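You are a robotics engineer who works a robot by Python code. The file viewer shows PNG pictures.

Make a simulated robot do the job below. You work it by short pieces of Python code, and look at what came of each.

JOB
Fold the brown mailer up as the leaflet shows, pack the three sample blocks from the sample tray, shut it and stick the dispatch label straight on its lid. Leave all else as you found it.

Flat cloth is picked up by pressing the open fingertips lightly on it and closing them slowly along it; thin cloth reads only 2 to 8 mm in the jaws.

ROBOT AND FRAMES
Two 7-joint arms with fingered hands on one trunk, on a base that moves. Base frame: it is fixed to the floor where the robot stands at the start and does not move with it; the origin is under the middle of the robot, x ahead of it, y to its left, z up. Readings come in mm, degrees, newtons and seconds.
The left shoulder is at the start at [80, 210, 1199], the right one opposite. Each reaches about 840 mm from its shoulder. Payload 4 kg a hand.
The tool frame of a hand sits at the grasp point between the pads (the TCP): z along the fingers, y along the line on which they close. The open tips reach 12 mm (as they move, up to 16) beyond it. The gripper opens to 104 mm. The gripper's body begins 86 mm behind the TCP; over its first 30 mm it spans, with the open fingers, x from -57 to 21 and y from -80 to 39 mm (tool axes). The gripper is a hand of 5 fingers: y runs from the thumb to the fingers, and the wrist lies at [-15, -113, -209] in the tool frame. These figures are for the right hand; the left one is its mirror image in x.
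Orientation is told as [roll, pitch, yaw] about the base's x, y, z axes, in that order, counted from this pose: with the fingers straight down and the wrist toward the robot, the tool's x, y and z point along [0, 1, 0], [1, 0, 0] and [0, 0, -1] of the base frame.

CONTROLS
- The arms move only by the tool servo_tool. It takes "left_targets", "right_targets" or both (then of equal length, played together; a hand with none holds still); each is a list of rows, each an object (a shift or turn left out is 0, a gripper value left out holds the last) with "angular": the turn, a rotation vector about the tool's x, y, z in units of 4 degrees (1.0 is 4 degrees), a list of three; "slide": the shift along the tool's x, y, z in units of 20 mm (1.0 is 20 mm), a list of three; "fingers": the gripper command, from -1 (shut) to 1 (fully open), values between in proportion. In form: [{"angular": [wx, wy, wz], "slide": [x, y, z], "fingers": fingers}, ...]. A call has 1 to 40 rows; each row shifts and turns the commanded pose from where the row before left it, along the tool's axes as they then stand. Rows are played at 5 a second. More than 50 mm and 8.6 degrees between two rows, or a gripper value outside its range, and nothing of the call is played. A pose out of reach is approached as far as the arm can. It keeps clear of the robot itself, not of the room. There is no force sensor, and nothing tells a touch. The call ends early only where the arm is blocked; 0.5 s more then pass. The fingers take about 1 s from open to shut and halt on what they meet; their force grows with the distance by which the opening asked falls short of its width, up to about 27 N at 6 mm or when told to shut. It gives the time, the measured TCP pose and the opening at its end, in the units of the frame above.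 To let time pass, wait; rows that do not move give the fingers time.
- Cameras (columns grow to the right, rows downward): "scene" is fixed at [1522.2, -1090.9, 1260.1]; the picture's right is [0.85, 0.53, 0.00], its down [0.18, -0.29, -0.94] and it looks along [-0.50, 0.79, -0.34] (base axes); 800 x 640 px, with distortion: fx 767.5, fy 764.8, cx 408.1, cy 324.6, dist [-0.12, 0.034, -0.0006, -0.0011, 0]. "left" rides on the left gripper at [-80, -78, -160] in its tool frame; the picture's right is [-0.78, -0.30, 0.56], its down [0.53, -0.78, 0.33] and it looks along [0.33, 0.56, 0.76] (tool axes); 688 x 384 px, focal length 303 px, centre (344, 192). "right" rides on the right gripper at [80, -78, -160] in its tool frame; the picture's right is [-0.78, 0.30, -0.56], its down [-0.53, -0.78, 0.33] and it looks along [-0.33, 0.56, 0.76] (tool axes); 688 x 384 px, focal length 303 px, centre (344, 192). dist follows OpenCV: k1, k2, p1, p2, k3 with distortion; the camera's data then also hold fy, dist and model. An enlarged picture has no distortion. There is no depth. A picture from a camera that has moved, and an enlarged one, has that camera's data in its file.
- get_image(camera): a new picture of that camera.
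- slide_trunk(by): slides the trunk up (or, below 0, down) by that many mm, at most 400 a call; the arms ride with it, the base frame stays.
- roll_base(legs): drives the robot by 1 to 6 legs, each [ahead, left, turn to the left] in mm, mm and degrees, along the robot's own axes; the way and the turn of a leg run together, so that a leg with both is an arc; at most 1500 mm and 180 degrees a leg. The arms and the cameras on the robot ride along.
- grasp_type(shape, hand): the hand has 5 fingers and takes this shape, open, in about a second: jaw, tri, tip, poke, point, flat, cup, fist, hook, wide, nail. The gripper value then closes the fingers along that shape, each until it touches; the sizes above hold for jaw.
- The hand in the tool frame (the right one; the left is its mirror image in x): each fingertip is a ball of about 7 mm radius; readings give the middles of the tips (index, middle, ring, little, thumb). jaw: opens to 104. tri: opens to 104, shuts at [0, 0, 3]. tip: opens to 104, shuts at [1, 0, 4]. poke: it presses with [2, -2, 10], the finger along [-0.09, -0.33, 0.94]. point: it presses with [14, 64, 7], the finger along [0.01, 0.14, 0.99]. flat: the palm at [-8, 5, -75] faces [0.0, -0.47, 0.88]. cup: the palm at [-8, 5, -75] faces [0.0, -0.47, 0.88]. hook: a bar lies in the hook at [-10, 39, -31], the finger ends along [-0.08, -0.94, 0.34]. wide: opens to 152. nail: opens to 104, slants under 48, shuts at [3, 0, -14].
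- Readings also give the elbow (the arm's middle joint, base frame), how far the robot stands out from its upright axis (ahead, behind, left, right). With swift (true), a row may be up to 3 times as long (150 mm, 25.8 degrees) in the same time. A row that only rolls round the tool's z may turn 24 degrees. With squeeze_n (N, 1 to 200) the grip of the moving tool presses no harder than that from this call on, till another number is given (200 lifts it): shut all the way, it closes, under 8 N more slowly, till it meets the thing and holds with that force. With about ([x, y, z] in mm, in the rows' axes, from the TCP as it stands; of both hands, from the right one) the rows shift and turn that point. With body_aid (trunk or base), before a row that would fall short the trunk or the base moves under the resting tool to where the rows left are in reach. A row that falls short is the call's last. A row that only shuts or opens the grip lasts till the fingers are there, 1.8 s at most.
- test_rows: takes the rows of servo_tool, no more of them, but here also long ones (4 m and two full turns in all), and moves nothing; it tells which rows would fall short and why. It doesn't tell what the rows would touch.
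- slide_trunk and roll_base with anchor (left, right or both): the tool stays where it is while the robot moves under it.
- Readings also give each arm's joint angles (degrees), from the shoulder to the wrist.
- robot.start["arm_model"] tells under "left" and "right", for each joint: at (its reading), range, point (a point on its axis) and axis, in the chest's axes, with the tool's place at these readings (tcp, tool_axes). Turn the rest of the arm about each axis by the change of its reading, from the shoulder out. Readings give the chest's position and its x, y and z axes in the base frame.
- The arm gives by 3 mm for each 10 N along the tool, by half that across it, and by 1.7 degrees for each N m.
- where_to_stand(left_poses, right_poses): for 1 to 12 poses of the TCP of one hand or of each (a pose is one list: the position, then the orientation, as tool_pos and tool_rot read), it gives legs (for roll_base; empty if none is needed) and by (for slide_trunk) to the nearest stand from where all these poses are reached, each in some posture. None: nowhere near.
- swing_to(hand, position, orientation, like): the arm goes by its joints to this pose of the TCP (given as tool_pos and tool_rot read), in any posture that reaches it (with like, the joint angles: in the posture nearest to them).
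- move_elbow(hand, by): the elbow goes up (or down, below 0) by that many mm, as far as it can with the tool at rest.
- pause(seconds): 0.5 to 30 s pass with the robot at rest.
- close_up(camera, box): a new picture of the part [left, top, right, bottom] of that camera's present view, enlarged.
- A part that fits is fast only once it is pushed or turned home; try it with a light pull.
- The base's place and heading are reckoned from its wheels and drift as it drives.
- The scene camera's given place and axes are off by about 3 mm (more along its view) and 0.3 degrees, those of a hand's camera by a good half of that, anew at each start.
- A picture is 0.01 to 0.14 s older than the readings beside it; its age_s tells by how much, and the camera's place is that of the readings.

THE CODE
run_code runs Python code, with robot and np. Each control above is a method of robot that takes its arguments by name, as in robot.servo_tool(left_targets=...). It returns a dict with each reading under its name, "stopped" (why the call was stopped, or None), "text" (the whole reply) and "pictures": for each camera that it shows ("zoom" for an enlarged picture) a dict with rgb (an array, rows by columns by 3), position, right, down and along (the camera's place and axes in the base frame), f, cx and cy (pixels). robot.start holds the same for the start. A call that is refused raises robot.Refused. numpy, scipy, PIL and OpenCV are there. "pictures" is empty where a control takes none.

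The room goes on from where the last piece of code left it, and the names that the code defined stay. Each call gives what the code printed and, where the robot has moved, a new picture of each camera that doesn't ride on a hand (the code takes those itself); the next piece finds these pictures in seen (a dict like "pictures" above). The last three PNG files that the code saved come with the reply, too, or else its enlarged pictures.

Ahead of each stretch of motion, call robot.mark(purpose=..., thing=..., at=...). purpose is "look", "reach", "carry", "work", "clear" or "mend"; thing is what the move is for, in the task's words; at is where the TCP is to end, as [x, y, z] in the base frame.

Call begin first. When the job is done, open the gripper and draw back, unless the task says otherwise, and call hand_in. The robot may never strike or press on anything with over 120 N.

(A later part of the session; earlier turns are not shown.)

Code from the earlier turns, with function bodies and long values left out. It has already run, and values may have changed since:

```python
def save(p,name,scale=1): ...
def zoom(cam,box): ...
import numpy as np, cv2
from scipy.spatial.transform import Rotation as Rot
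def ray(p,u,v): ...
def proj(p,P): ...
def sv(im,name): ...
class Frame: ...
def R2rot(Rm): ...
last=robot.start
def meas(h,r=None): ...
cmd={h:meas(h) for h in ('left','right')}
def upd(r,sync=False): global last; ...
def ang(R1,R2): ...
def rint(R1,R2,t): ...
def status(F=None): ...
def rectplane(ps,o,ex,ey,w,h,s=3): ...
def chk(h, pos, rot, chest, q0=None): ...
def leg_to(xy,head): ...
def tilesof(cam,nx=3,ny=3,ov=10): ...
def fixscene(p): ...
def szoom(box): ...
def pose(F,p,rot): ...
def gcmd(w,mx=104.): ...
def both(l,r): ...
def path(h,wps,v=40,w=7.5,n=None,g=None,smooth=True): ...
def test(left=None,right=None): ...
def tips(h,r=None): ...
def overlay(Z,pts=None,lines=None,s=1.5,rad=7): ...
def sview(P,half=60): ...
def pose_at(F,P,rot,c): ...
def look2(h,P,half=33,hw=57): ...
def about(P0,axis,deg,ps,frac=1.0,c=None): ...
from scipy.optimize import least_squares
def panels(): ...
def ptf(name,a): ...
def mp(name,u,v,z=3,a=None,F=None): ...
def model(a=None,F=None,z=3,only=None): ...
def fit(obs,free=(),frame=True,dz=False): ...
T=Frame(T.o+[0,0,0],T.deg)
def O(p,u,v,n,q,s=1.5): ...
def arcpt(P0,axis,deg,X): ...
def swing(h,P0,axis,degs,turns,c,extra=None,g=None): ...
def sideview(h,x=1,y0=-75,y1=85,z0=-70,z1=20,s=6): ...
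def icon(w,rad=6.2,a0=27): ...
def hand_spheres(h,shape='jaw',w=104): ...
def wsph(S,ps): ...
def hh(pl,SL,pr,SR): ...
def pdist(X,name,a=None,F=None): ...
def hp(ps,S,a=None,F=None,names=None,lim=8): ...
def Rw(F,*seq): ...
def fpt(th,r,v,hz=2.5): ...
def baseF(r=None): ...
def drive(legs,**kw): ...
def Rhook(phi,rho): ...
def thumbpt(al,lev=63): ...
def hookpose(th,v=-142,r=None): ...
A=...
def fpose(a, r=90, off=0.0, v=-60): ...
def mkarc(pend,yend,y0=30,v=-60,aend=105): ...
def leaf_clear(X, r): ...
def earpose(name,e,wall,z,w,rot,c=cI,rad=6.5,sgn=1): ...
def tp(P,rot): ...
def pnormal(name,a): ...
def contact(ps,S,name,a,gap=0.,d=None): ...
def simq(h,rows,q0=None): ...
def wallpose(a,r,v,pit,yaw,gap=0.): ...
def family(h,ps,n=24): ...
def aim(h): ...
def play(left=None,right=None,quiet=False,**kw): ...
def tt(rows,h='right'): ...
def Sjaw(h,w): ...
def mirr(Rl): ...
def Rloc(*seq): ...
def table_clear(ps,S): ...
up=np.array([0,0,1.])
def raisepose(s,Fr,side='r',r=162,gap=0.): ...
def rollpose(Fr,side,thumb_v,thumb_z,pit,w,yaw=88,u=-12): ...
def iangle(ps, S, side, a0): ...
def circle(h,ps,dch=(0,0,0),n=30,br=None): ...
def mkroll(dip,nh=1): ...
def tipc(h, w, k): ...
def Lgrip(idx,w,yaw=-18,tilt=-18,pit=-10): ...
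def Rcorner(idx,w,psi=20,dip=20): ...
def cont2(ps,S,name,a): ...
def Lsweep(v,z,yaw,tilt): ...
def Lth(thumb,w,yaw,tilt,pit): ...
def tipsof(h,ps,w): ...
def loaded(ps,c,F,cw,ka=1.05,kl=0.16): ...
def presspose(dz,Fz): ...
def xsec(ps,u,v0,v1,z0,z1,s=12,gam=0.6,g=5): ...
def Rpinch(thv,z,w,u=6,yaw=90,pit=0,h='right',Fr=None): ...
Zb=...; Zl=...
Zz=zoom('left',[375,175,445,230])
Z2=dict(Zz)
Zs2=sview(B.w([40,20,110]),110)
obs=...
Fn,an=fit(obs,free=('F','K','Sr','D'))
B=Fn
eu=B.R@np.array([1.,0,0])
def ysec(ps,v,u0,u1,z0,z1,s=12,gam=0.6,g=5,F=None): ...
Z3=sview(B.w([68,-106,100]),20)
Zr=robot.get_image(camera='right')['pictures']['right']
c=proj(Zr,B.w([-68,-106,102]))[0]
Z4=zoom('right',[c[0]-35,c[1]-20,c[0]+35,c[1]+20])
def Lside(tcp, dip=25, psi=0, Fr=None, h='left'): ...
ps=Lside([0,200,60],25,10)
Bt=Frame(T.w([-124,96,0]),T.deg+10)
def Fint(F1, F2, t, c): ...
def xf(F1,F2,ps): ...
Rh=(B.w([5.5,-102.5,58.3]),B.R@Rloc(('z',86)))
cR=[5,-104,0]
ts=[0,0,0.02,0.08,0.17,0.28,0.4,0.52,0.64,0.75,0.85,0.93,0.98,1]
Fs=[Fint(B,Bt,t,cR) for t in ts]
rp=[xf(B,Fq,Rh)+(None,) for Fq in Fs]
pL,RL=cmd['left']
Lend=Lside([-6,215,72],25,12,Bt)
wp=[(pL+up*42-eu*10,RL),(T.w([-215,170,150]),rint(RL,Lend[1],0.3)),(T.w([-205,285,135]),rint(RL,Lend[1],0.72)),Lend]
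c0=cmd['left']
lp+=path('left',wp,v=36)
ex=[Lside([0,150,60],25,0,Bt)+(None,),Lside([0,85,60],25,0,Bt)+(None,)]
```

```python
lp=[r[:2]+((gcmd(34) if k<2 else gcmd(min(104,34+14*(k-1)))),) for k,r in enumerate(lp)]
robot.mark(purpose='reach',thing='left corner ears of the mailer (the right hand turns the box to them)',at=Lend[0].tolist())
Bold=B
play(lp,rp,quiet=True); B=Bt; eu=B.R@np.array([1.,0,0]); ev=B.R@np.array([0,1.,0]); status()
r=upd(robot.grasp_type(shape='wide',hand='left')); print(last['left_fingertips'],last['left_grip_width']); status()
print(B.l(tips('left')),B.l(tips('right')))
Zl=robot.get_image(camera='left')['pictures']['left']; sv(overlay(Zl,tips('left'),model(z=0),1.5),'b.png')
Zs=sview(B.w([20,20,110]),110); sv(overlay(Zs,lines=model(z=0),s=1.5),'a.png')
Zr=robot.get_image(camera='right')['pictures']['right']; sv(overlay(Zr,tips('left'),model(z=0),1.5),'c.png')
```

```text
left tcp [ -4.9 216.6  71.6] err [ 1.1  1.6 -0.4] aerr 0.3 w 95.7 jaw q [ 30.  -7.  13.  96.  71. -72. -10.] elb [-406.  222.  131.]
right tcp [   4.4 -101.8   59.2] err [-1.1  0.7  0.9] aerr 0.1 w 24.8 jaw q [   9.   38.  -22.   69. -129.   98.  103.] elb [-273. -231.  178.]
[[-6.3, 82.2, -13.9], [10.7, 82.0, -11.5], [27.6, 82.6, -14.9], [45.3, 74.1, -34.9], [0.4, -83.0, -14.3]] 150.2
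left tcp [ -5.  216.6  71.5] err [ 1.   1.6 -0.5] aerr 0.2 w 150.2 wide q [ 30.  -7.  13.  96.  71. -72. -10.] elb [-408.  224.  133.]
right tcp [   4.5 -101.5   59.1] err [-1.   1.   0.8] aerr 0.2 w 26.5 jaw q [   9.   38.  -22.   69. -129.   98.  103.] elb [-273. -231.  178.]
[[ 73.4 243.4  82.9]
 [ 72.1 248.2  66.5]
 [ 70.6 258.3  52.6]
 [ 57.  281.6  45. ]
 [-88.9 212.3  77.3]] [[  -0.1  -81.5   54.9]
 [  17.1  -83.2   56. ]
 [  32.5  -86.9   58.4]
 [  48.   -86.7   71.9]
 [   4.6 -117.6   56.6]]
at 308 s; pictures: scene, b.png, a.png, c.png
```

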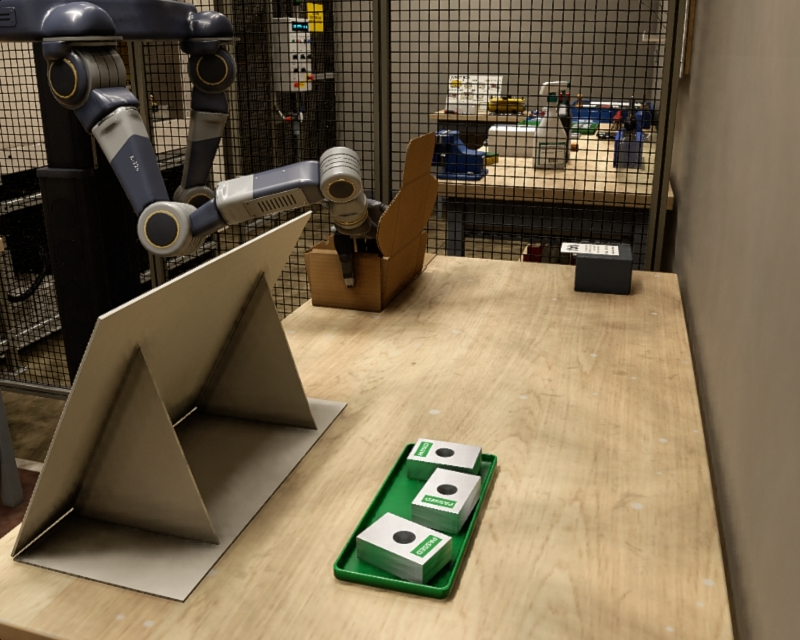

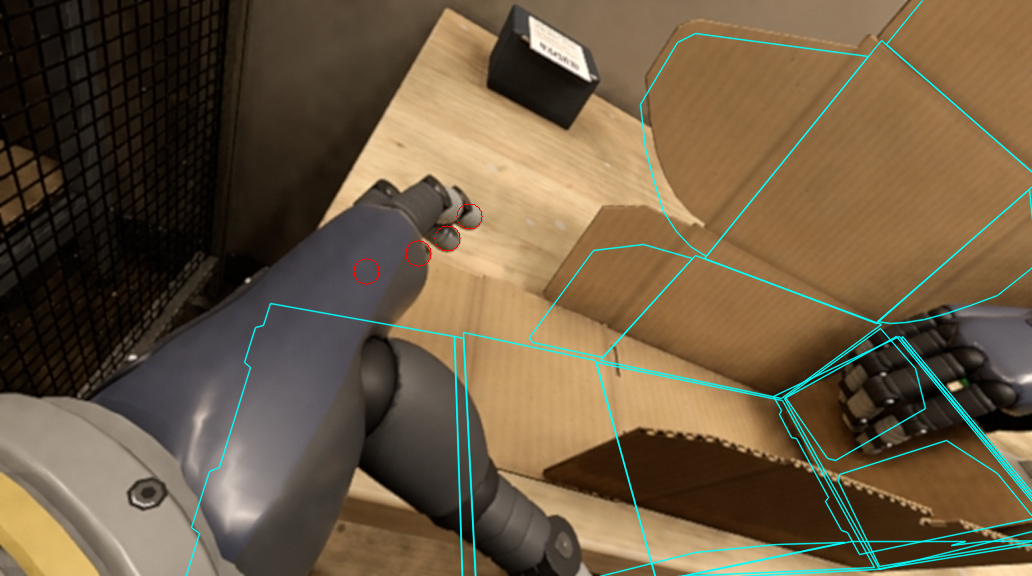

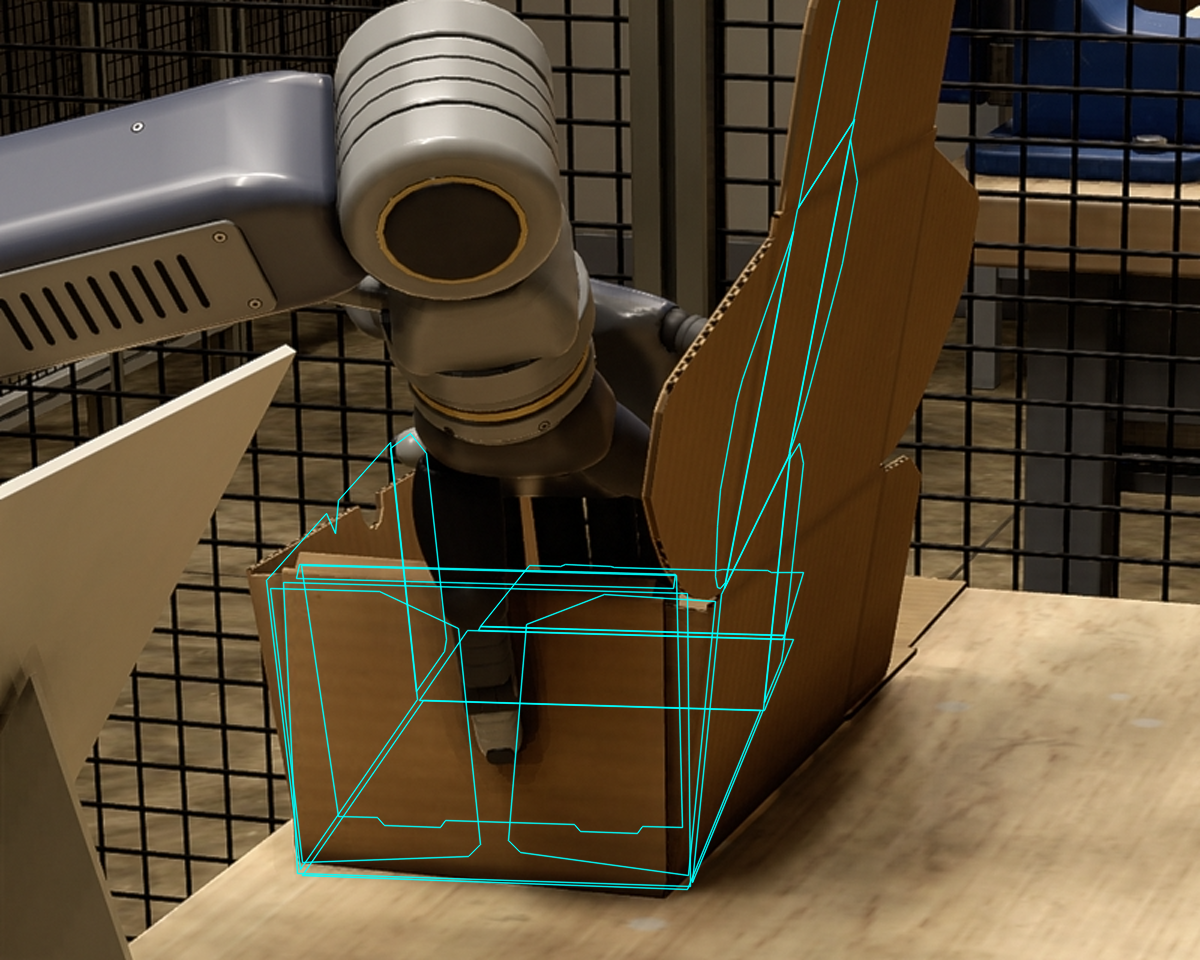

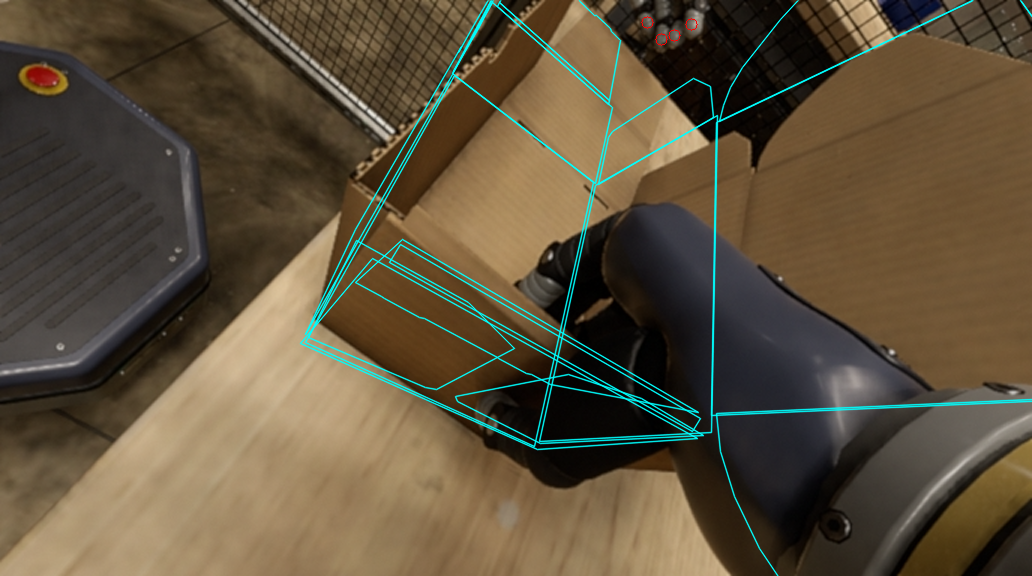

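```python
B=Frame(B.w([15,0,0]),B.deg-9); A.update(F=80,K=82)
obs=[O(Zl,545,294,'EKl',(72,166,3)),O(Zl,603,207,'EKl',(151,167.5,3)),O(Zl,645,205,'EKl',(165,142,1.5)),O(Zl,544,471,'EFl',(-72,166,0)),O(Zl,637,428,'EFl',(-151,167.5,1.5)),O(Zl,680,26,'Wl',(256,191.5,3)),O(Zl,647,78,'Wl',(228,191.5,3)),O(Zl,872,35,'D',(300,97,3)),O(Zl,487,276,'Sl',(68.5,211.5,3)),
O(Zs,663,897,'base',(68.5,-109,0)),O(Zs,299,868,'base',(-68.5,-109,1)),O(Zs,249,571,'F',(-170,-104.5,0)),O(Zs,966,588,'Il',(61,319.5,1.5)),O(Zs,917,651,'Sl',(68.5,211.5,1.5)),O(Zs,845,718,'K',(68,104.5,0)),O(Zs,905,457,'EKl',(165,142,0)),O(Zs,657,410,'Wr',(256,-191.5,1.5)),O(Zs,645,497,'Wr',(228,-191.5,1.5)),O(Zs,776,212,'D',(300,-97,1.5)),O(Zs,935,127,'D',(300,97,0)),
O(Zr,349,181,'F',(-170,-104.5,0)),O(Zr,315,320,'base',(-68.5,-109,1)),O(Zr,752,170,'K',(170,104.5,3)),O(Zr,735,132,'EKl',(165,142,3))]
Fn,an=fit(obs,free=('F','K','D','EFl','EKl','Wl','Wr')); B=Fn; A.update(an); eu=B.R@np.array([1.,0,0]); ev=B.R@np.array([0,1.,0])
print(B.l(tips('left')),B.l(tips('right')),R2rot(B.R.T@meas('right')[1]))
sv(overlay(Zl,tips('left'),model(),1.5),'b.png'); sv(overlay(Zs,lines=model(z=0),s=1.5),'a.png')
```

```text
fit [-107.    96.2    0. ] turn -0.35 {'F': np.float64(81.3), 'K': np.float64(82.5), 'D': np.float64(-1.8), 'EFl': np.float64(2.4), 'EKl': np.float64(1.7), 'Wl': np.float64(1.8), 'Wr': np.float64(1.0)} res [3.3 2.8 2.5 1.3 1.1 0.1 0.4 1.  1.9 4.  1.7 0.4 1.5 0.4 1.6 0.8 0.2 0.2 1.7 0.7 1.1 2.6 3.7 8.2]
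[[  11.5  252.2   82.9]
 [   9.4  256.8   66.5]
 [   6.   266.4   52.6]
 [ -11.5  286.9   45. ]
 [-142.6  192.5   77.3]] [[  -2.5  -80.6   54.9]
 [  14.7  -79.1   56. ]
 [  30.5  -80.    58.4]
 [  45.8  -77.    71.9]
 [   8.7 -115.2   56.6]] [ 0.   0.1 96.5]
at 308 s; pictures: b.png, a.png
```

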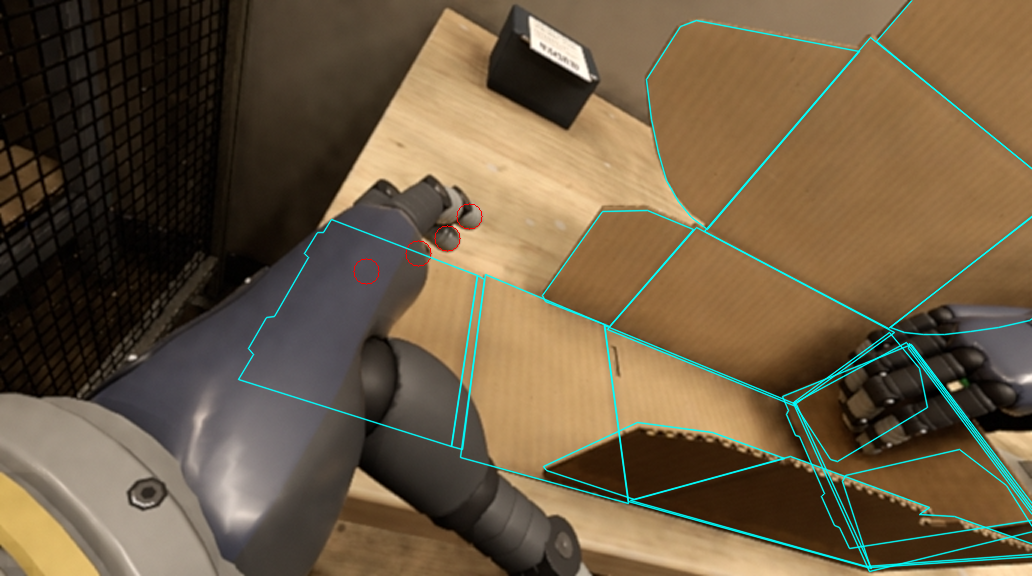

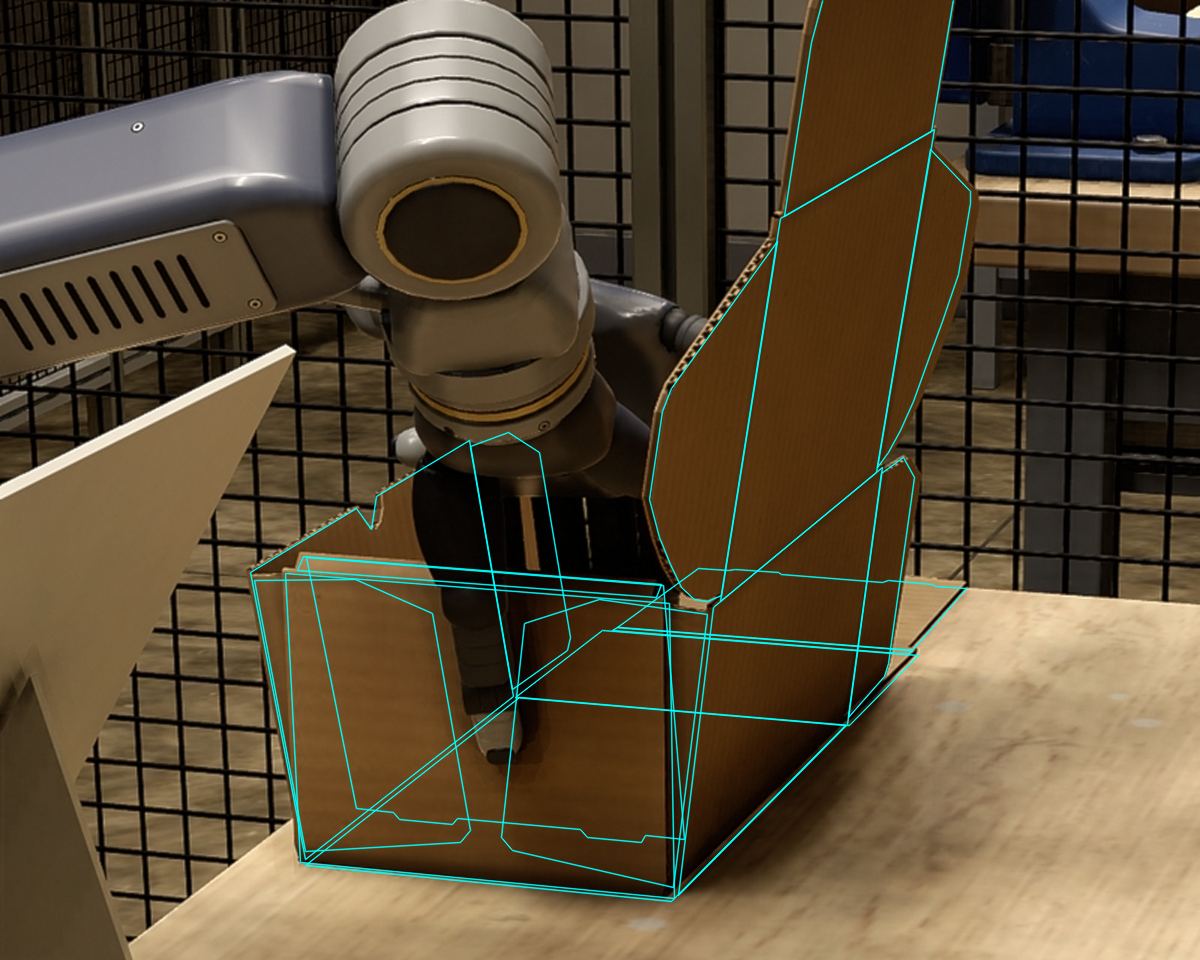

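```python
def fit6(obs,free=(),F0=None):
    F0=F0 or B
    def un(x):
        F=Frame(F0.w([x[0],x[1],0])*[1,1,0]+[0,0,T.o[2]+x[3]],F0.deg+x[2]); F.R=F.R@Rot.from_euler('xy',x[4:6],degrees=True).as_matrix(); a=dict(A)
        for k,n in enumerate(free): a[n]=x[6+k]
        return F,a
    def f(x):
        F,a=un(x); e=[]
        for p,u,v,n,q in obs:
            X=mp(n,*q,a=a,F=F); o,d=ray(p,u,v); w=X-o; e+=list(w-d*(w@d))
        return np.r_[e,x[:6]*1e-3]
    s=least_squares(f,np.r_[0,0,0,0,0,0,[A[n] for n in free]].astype(float),loss='soft_l1',f_scale=1.5); F,a=un(s.x)
    print('fit',T.l(F.o),'turn %.2f roll %.1f pitch %.1f'%(F.deg-T.deg,s.x[4],s.x[5]),{n:round(float(a[n]),1) for n in free},'res',np.linalg.norm(s.fun[:-6].reshape(-1,3),axis=1))
    return F,a
F6,a6=fit6(obs,free=('F','K','D','EFl','EKl','Wl','Wr','Sl'))
print([T.l(F6.w(q)).round(1) for q in ((67,-107,0),(-67,-107,0),(67,107,0),(-67,107,0))])
print(F6.l(tips('right')))
sv(overlay(Zl,tips('left'),model(a6,F6),1.5),'b.png')
save(zoom('left',[330,110,470,260]),'c.png',1.5)
```

```text
fit [-107.1   95.5    0.3] turn -0.39 roll -0.0 pitch -0.6 {'F': 82.1, 'K': 81.3, 'D': -1.0, 'EFl': 2.6, 'EKl': -0.2, 'Wl': 1.1, 'Wr': 1.1, 'Sl': -0.5} res [ 1.6  1.1  1.7  1.2  1.2  0.6  0.4  0.3  1.2  3.3  1.2  0.7  0.1  0.5  0.9  1.2  1.   0.6  0.8  0.   0.9  3.3  2.6 10.5]
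[array([-40.8, -12. ,   1. ]), array([-174.8,  -11. ,   -0.3]), array([-39.4, 202. ,   0.9]), array([-173.4,  202.9,   -0.5])]
[[  -1.8  -79.9   54.5]
 [  15.5  -78.4   55.5]
 [  31.3  -79.3   57.7]
 [  46.7  -76.2   71.1]
 [   9.4 -114.5   56.2]]
at 308 s; pictures: b.png, c.png
```

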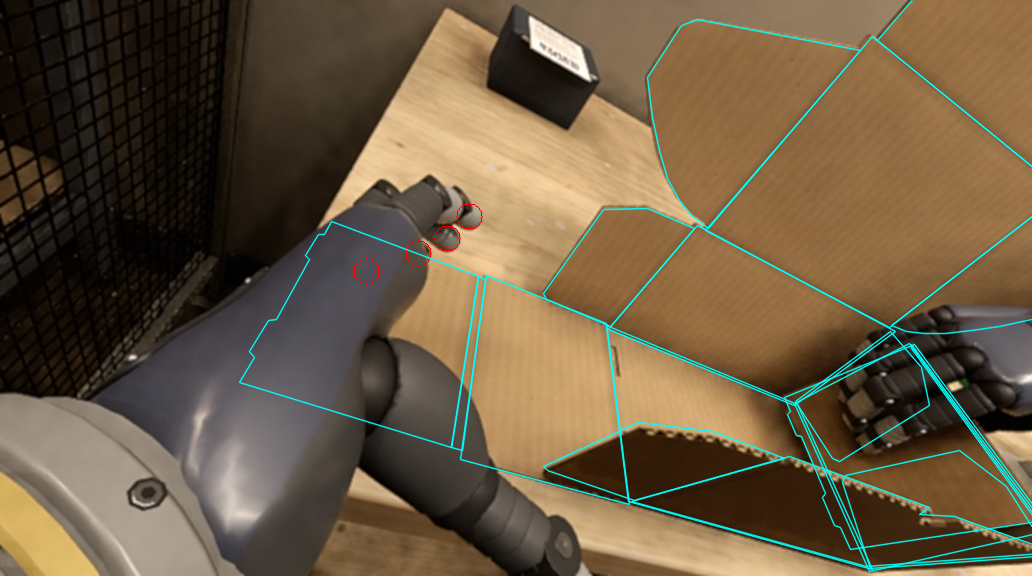

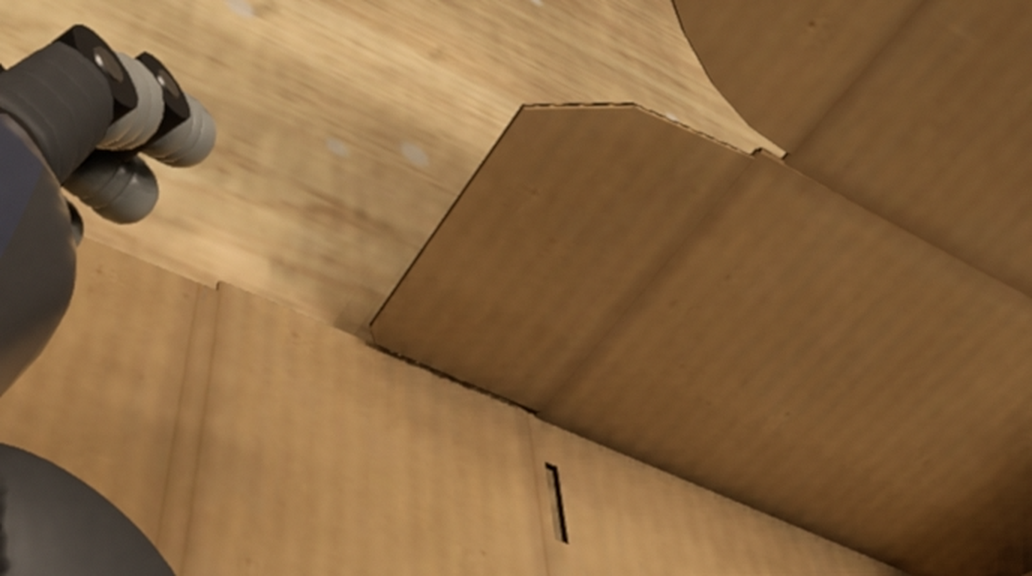

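```python
def ztip(w): return float(np.interp(w,[0,104,130,150],[3,3,-4,-14]))
def Lw(v,z,w,u=0,dip=30,psi=0,Fr=None):   # middle between thumb and index at (u,v,z)
    Fr=Fr or B; Rm=Lside([0,0,0],dip,psi,Fr)[1]; return (Fr.w([u,v,z])-Rm@np.array([-3,-0.4,ztip(w)]),Rm)
def Swide(h,w):
    S=hand_spheres(h,'wide',w); S[:,2]+=np.clip((S[:,2]+60)/63,0,1)*(ztip(w)-3); return S
pre=Lw(190,51,150,u=0.3)
lp=path('left',[(Lw(205,58,150,u=-12,psi=5)),pre],v=22,w=5)+[Lw(181,50,150,u=0.3)+(None,)]
for r in lp: print(B.l(r[0]+r[1]@[-6.3,82.2,-13.9]).round(),B.l(r[0]+r[1]@[0.4,-83,-14.3]).round(),B.l(r[0]+r[1]@[45.3,74.1,-34.9]).round(),{k:v[0] for k,v in hp(r[:2],Swide('left',150),lim=12).items()})
s=tt(lp+[Lw(150,50,150)+(None,),Lw(90,50,150)+(None,)],'left'); print(s)
if 'every' in s:
    robot.mark(purpose='reach',thing='left corner ears of the mailer',at=lp[-1][0].tolist())
    play(left=lp); print(B.l(tips('left')))
    Zl=robot.get_image(camera='left')['pictures']['left']; sv(overlay(Zl,tips('left'),model(z=0),1.5),'b.png')
    Zs=sview(B.w([60,150,60]),45); sv(overlay(Zs,tips('left'),model(z=0),s=1.2),'a.png')
```

```text
[ 27. 241.  78.] [-132.  193.   72.] [  6. 278.  41.] {}
[ 42. 230.  72.] [-119.  195.   66.] [ 24. 270.  36.] {}
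[ 57. 220.  66.] [-107.  198.   60.] [ 42. 262.  31.] {}
[ 71. 209.  60.] [-94. 199.  55.] [ 60. 252.  26.] {}
[ 83. 188.  54.] [-82. 192.  48.] [ 75. 232.  20.] {}
[ 83. 179.  53.] [-82. 183.  47.] [ 75. 223.  19.] {'EFl': 9.7, 'EKl': 8.6}
every row is in reach
left tcp [  0.7 170.1  38.8] err [ 0.  -0.3 -1.6] aerr 0.2 w 151.6 wide q [ 25.  14.   8.  73.  65. -81. -19.] elb [-366.  198.  130.]
right tcp [  5.7 -99.8  58.5] err [-1.2  0.4  0.2] aerr 0.1 w 24.7 jaw q [   9.   37.  -22.   69. -130.   98.  103.] elb [-246. -278.  174.]
[[ 83.8 178.6  50.9]
 [ 83.6 186.6  36.3]
 [ 84.2 198.3  23.2]
 [ 78.6 226.1  18.3]
 [-82.7 183.2  46.6]]
at 310 s; pictures: scene, b.png, a.png
```

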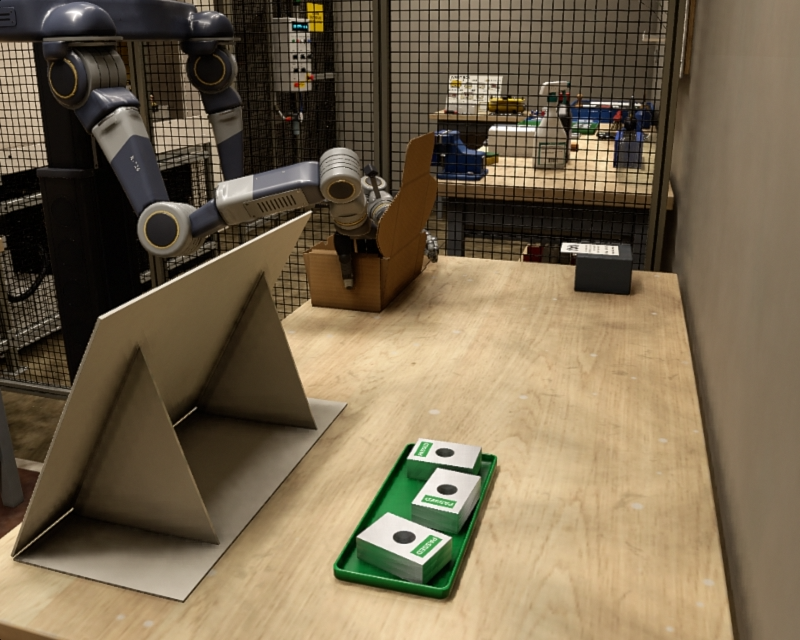

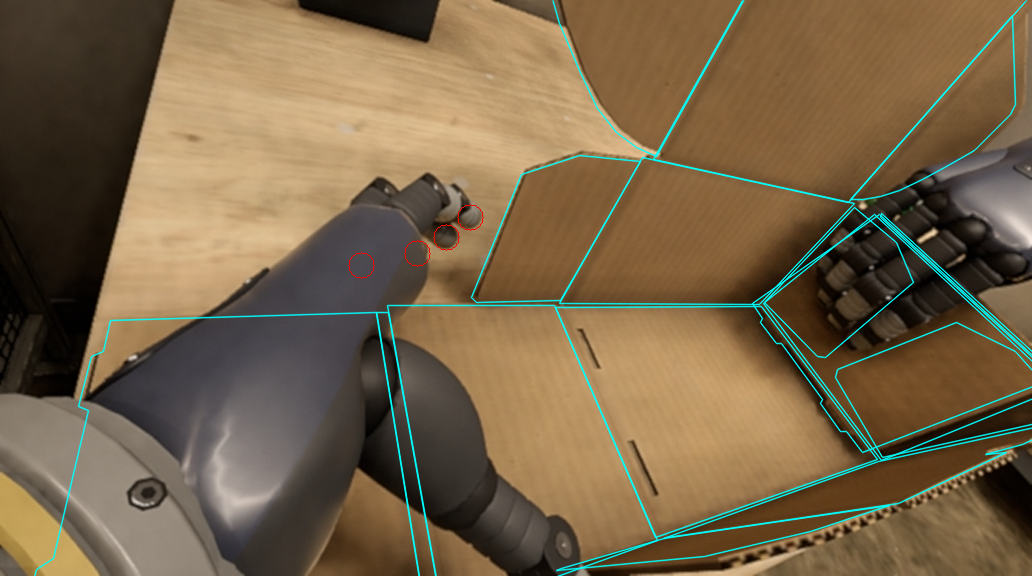

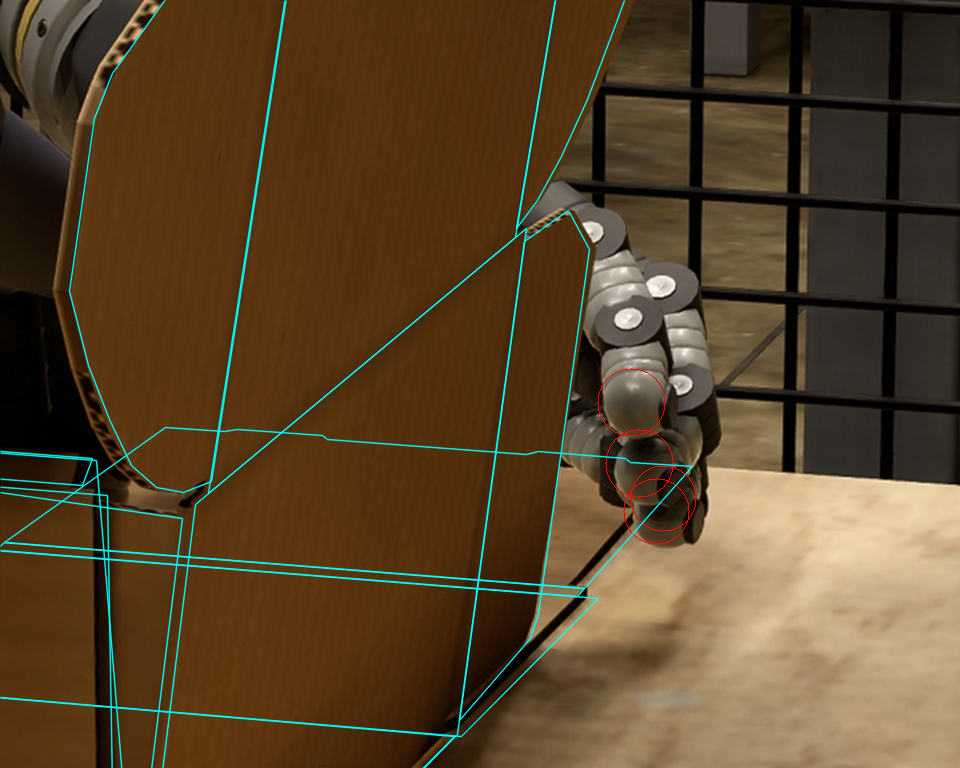

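```python
tr=[(171,150,0),(160,150,0),(154,140,0),(150,122,0),(146,102,0),(141,82,1),(134,64,2),(125,52,3),(113,47,4),(102,46,4),(93,46,4),(87,46,4),(84,46,4),(84,46,4)]
lp=[Lw(v,50.5,w,u=-0.7,psi=ps_)+(gcmd(w,152),) for v,w,ps_ in tr]
s=tt(lp,'left'); print(s)
if 'every' in s:
    robot.mark(purpose='work',thing='left corner ears of the mailer: fold in',at=lp[-1][0].tolist())
    play(left=lp); print(B.l(tips('left')),B.l(tips('right')))
    a2=dict(A,EFl=127,EKl=127)
    Zl=robot.get_image(camera='left')['pictures']['left']; sv(overlay(Zl,tips('left'),model(a2,z=0),1.5),'b.png')
    Zr=robot.get_image(camera='right')['pictures']['right']; sv(overlay(Zr,tips('left'),model(a2,z=0),1.5),'c.png')
```

```text
every row is in reach
left tcp [ 1.2 94.1 47.4] err [ 1.8  6.  -2. ] aerr 0.7 w 125.1 wide q [ 15.   4.   3.  85.  65. -65.  -9.] elb [-413.  175.  123.]
right tcp [   6.  -102.2   57.3] err [-0.8 -2.  -1. ] aerr 0.4 w 21.8 jaw q [   9.   37.  -22.   69. -130.   98.  103.] elb [-246. -278.  174.]
[[ 72.3 101.2  54.8]
 [ 69.7 106.5  39.3]
 [ 65.6 115.1  26. ]
 [ 60.2 139.8  22.2]
 [-66.9  92.3  48.9]] [[  -1.8  -87.4   53. ]
 [  16.2  -86.4   55.2]
 [  30.6  -84.5   56.8]
 [  45.6  -79.1   69.4]
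 [   6.6 -118.7   55.7]]
at 314 s; pictures: scene, b.png, c.png
```

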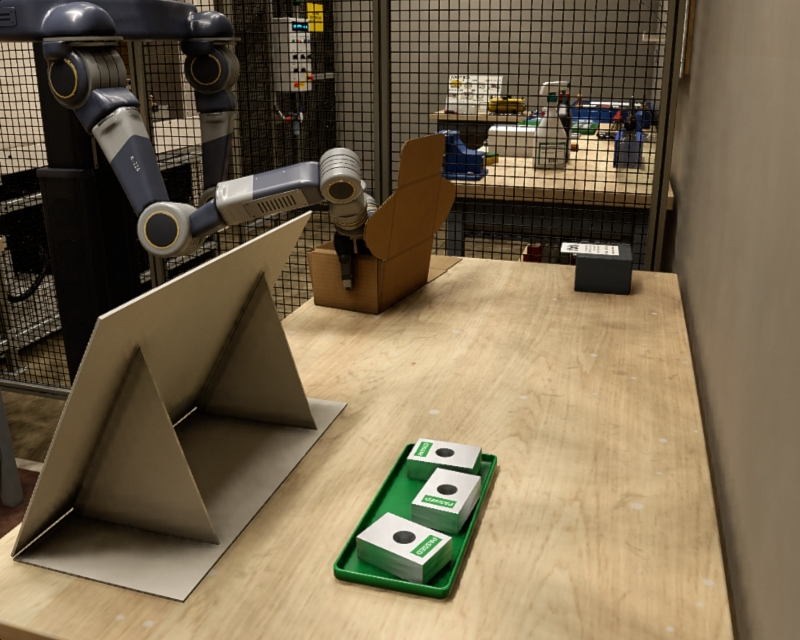

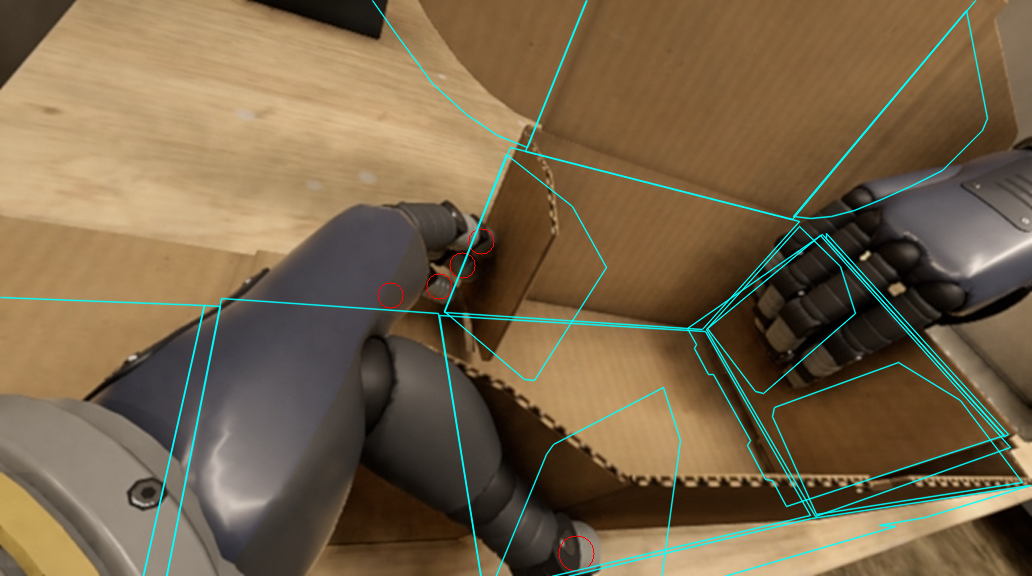

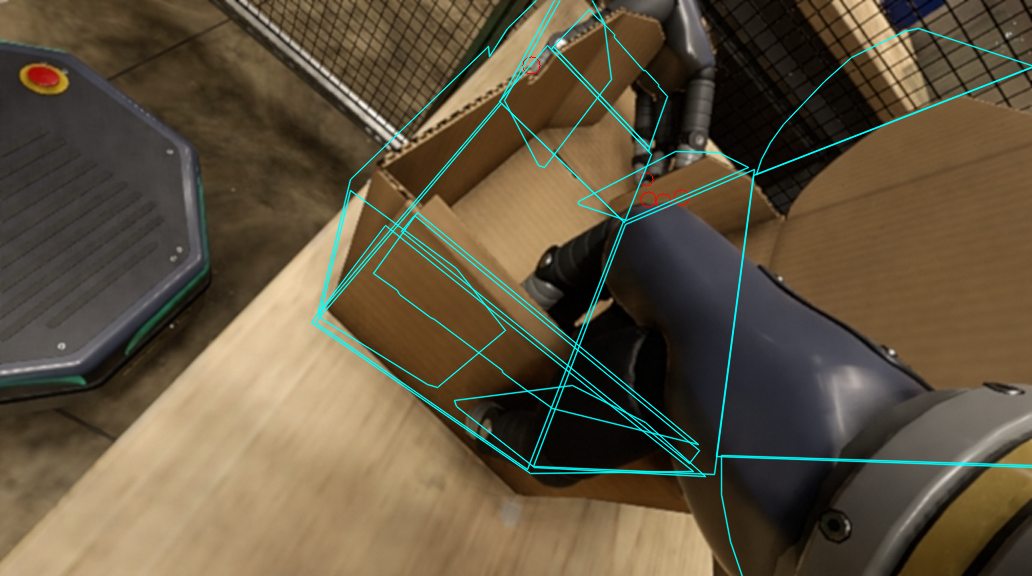

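```python
Zs=sview(B.w([40,20,110]),110); save(Zs,'a.png',1.5)
Zl=robot.get_image(camera='left')['pictures']['left']; save(Zl,'b.png',1.5)
Zr=robot.get_image(camera='right')['pictures']['right']; save(Zr,'c.png',1.5); print(last['left_fingertips'])
```

```text
[[-5.2, 71.5, -4.9], [11.0, 69.2, -1.9], [26.9, 65.7, -3.1], [42.6, 62.1, -23.0], [0.0, -68.0, -3.9]]
at 314 s; pictures: a.png, b.png, c.png
```

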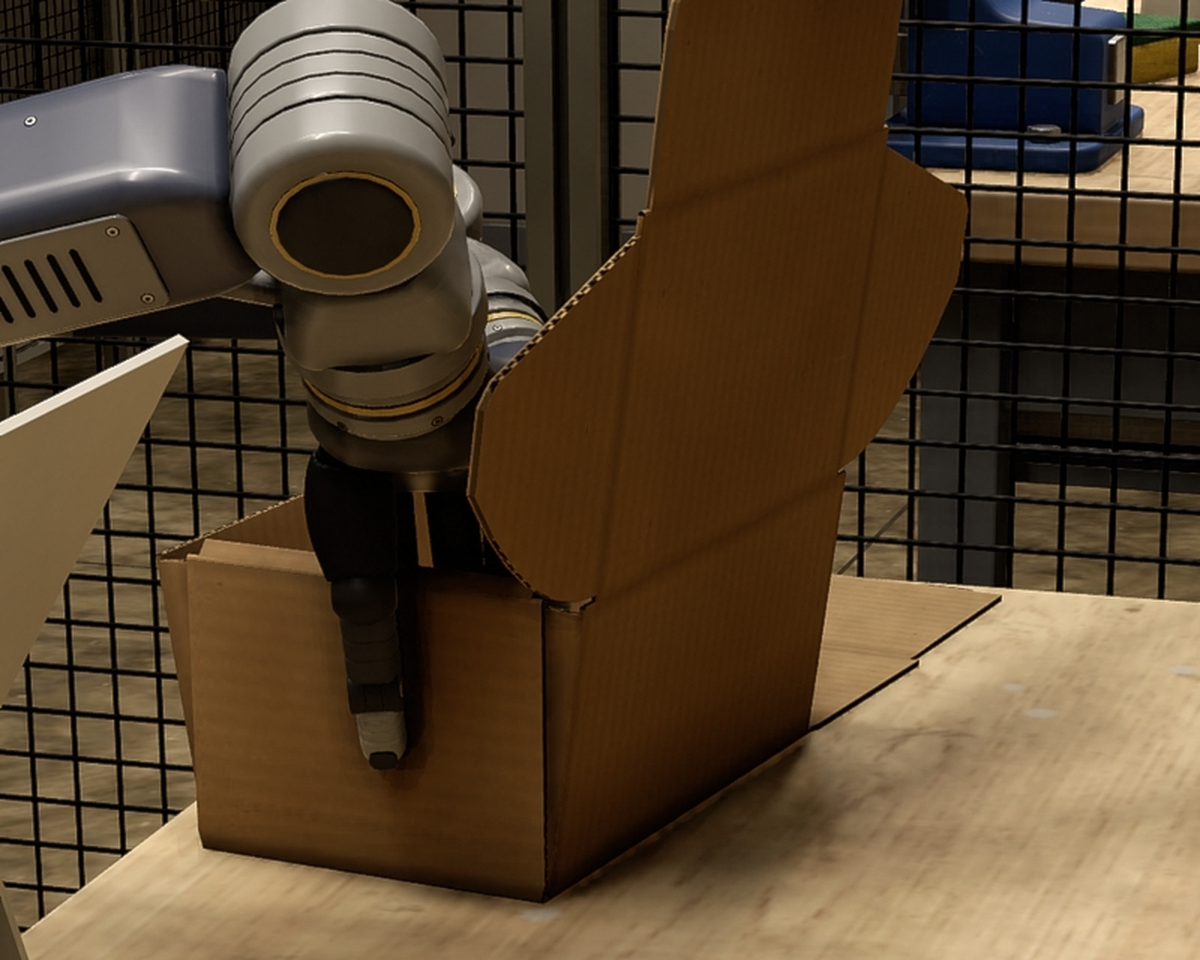

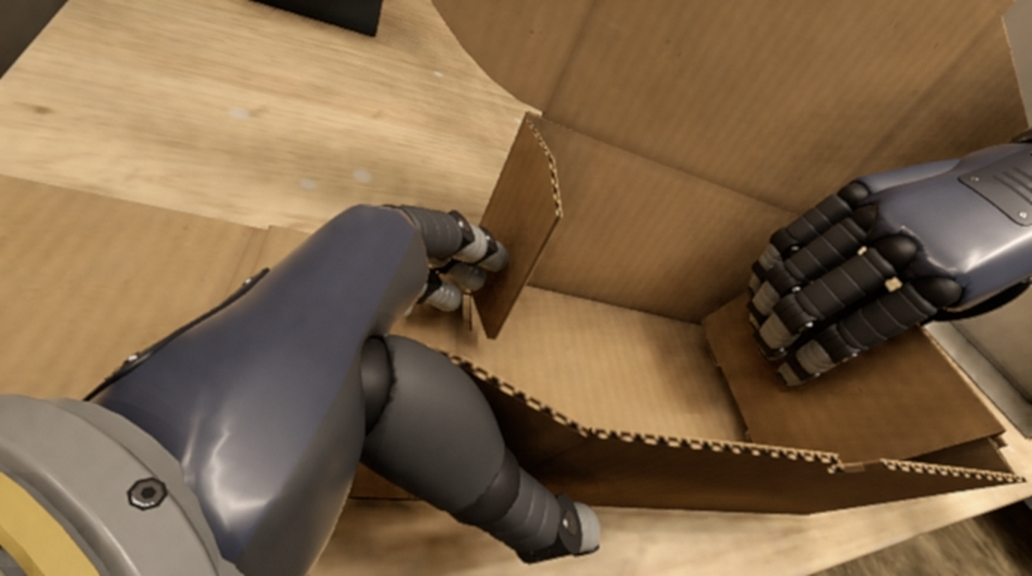

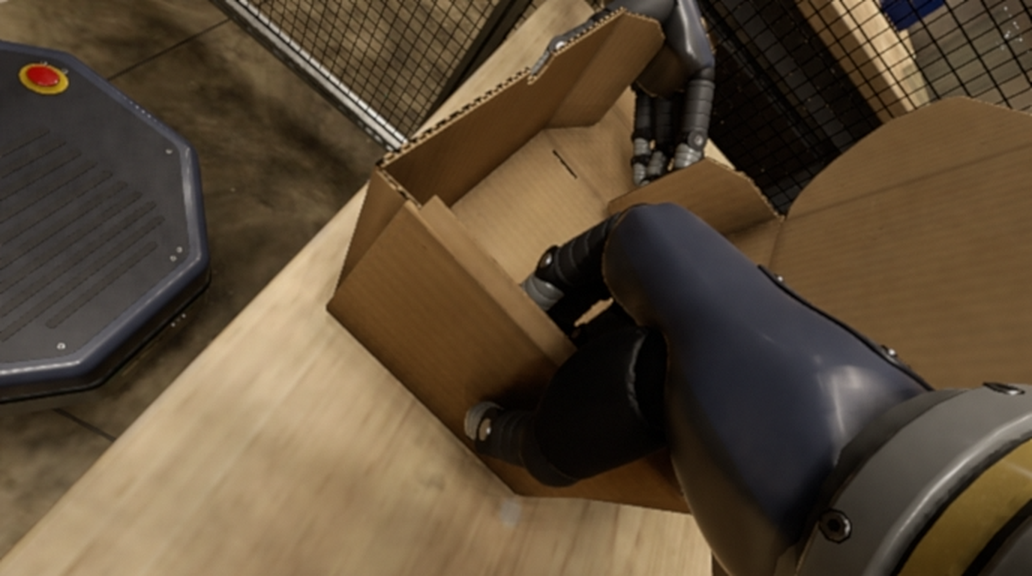

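```python
r=robot.get_image(camera='left'); print([k for k in r.keys()][:40]); upd(r); print(last['left_fingertips'],last['left_grip_width'],last['right_grip_width'])
B=Frame(B.w([12,-3,0]),B.deg-9); A.update(EFl=50,EKl=85)
obs=[O(Zs,545,902,'base',(68.5,-109,0)),O(Zs,203,847,'base',(-68.5,-109,1)),O(Zs,160,556,'F',(-170,-104.5,0)),O(Zs,1001,598,'Il',(61,319.5,1.5)),O(Zs,919,663,'Sl',(68.5,211.5,1.5)),O(Zs,810,731,'K',(68,104.5,0)),O(Zs,481,405,'Wr',(256,-191.5,1.5)),O(Zs,469,497,'Wr',(228,-191.5,1.5)),O(Zs,641,212,'D',(300,-97,1.5)),O(Zs,886,127,'D',(300,97,0)),O(Zs,543,601,'Sr',(68.5,-211.5,0)),
O(Zl,526,113,'K',(170,104.5,1.5)),O(Zl,560,216,'EKl',(151,167.5,1.5)),O(Zl,492,337,'EKl',(72,166,1.5)),O(Zl,585,433,'F',(-170,104.5,1.5)),O(Zl,1024,480,'F',(-170,-104.5,0)),O(Zl,806,514,'base',(-68.5,-107,0)),O(Zl,269,227,'Sl',(68.5,211.5,3)),O(Zl,835,459,'F',(-170,10,1.5)),
O(Zr,377,166,'F',(-170,-104.5,0)),O(Zr,328,310,'base',(-68.5,-109,1)),O(Zr,661,22,'EFl',(-165,142,1.5)),O(Zr,783,218,'K',(170,104.5,3)),O(Zr,706,158,'EKl',(151,167.5,1.5))]
F6,a6=fit6(obs,free=('F','K','D','EFl','EKl','Sr'))
Fn,an=fit(obs,free=('F','K','D','EFl','EKl','Sr')); B=Fn; A.update(an); eu=B.R@np.array([1.,0,0]); ev=B.R@np.array([0,1.,0])
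status(); print(B.l(tips('left')),B.l(tips('right')),R2rot(B.R.T@meas('right')[1]))
sv(overlay(Zl,tips('left'),model(),1.5),'b.png'); sv(overlay(Zr,tips('left'),model(),1.5),'c.png')
```

```text
['stopped', 'text', 'taken', 'pictures']
Traceback (most recent call last):
  File "code160", line 1, in <module>
    r=robot.get_image(camera='left'); print([k for k in r.keys()][:40]); upd(r); print(last['left_fingertips'],last['left_grip_width'],last['right_grip_width'])
                                                                                       ~~~~^^^^^^^^^^^^^^^^^^^
KeyError: 'left_fingertips'
at 314 s; pictures: none, as the robot has not moved
```

```python
upd(robot.pause(seconds=0.5)); print(last['left_fingertips'],last['left_grip_width'],last['right_grip_width'])
Zl2=robot.get_image(camera='left')['pictures']['left']; print(np.abs(Zl2['rgb'].astype(float)-Zl['rgb']).mean())
B=Frame(B.w([12,-3,0]),B.deg-9); A.update(EFl=50,EKl=85)
obs=[O(Zs,545,902,'base',(68.5,-109,0)),O(Zs,203,847,'base',(-68.5,-109,1)),O(Zs,160,556,'F',(-170,-104.5,0)),O(Zs,1001,598,'Il',(61,319.5,1.5)),O(Zs,919,663,'Sl',(68.5,211.5,1.5)),O(Zs,810,731,'K',(68,104.5,0)),O(Zs,481,405,'Wr',(256,-191.5,1.5)),O(Zs,469,497,'Wr',(228,-191.5,1.5)),O(Zs,641,212,'D',(300,-97,1.5)),O(Zs,886,127,'D',(300,97,0)),O(Zs,543,601,'Sr',(68.5,-211.5,0)),
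O(Zl,526,113,'K',(170,104.5,1.5)),O(Zl,560,216,'EKl',(151,167.5,1.5)),O(Zl,492,337,'EKl',(72,166,1.5)),O(Zl,585,433,'F',(-170,104.5,1.5)),O(Zl,1024,480,'F',(-170,-104.5,0)),O(Zl,806,514,'base',(-68.5,-107,0)),O(Zl,269,227,'Sl',(68.5,211.5,3)),O(Zl,835,459,'F',(-170,10,1.5)),
O(Zr,377,166,'F',(-170,-104.5,0)),O(Zr,328,310,'base',(-68.5,-109,1)),O(Zr,661,22,'EFl',(-165,142,1.5)),O(Zr,783,218,'K',(170,104.5,3)),O(Zr,706,158,'EKl',(151,167.5,1.5))]
F6,a6=fit6(obs,free=('F','K','D','EFl','EKl','Sr'))
Fn,an=fit(obs,free=('F','K','D','EFl','EKl','Sr')); B=Fn; A.update(an); eu=B.R@np.array([1.,0,0]); ev=B.R@np.array([0,1.,0])
status(); print(B.l(tips('left')),B.l(tips('right')),R2rot(B.R.T@meas('right')[1]))
sv(overlay(Zl2,tips('left'),model(),1.5),'b.png'); sv(overlay(robot.get_image(camera='right')['pictures']['right'],tips('left'),model(),1.5),'c.png')
```

```text
[[-4.3, 59.4, 2.5], [10.8, 59.9, 3.1], [27.4, 57.2, -0.4], [41.7, 53.5, -17.0], [0.8, -57.0, 1.8]] 109.0 22.6
4.656858143572351
fit [-90.3  91.8   0.4] turn -9.47 roll -0.1 pitch -0.1 {'F': 81.8, 'K': 81.2, 'D': 2.1, 'EFl': 30.4, 'EKl': 101.6, 'Sr': 89.0} res [1.9 0.4 0.7 0.7 0.4 0.4 0.2 1.7 0.4 0.2 0.1 0.9 0.9 1.3 1.2 0.2 1.4 1.6 1.  1.  2.6 3.5 1.  1.2]
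fit [-90.4  92.2   0. ] turn -9.49 {'F': np.float64(81.8), 'K': np.float64(81.2), 'D': np.float64(2.3), 'EFl': np.float64(30.2), 'EKl': np.float64(101.9), 'Sr': np.float64(89.1)} res [2.2 0.2 0.5 0.7 0.4 0.4 0.5 1.4 0.8 0.6 0.6 1.2 1.  1.5 1.  0.6 1.8 1.4 0.7 1.  2.6 3.5 1.3 1.5]
left tcp [-31.5  89.6  48.6] err [ 0.1  1.4 -0.8] aerr 0.5 w 109.0 wide q [ 15.   4.   3.  85.  65. -65.  -9.] elb [-453.  110.  126.]
right tcp [  4.4 -95.6  57.7] err [-1.2  0.9 -0.6] aerr 0.1 w 22.6 jaw q [   9.   37.  -22.   69. -130.   98.  103.] elb [-216. -312.  174.]
[[ 27.2  99.1  51.5]
 [ 26.2 106.1  38.1]
 [ 21.1 116.4  25.4]
 [ 12.5 136.5  21.2]
 [-86.7  75.4  46.6]] [[  -6.   -81.    53.6]
 [  10.1  -75.7   54.7]
 [  25.8  -74.2   57.3]
 [  39.8  -66.6   69.9]
 [  10.6 -118.7   54.1]] [  0.1   0.1 105.5]
at 315 s; pictures: scene, b.png, c.png
```

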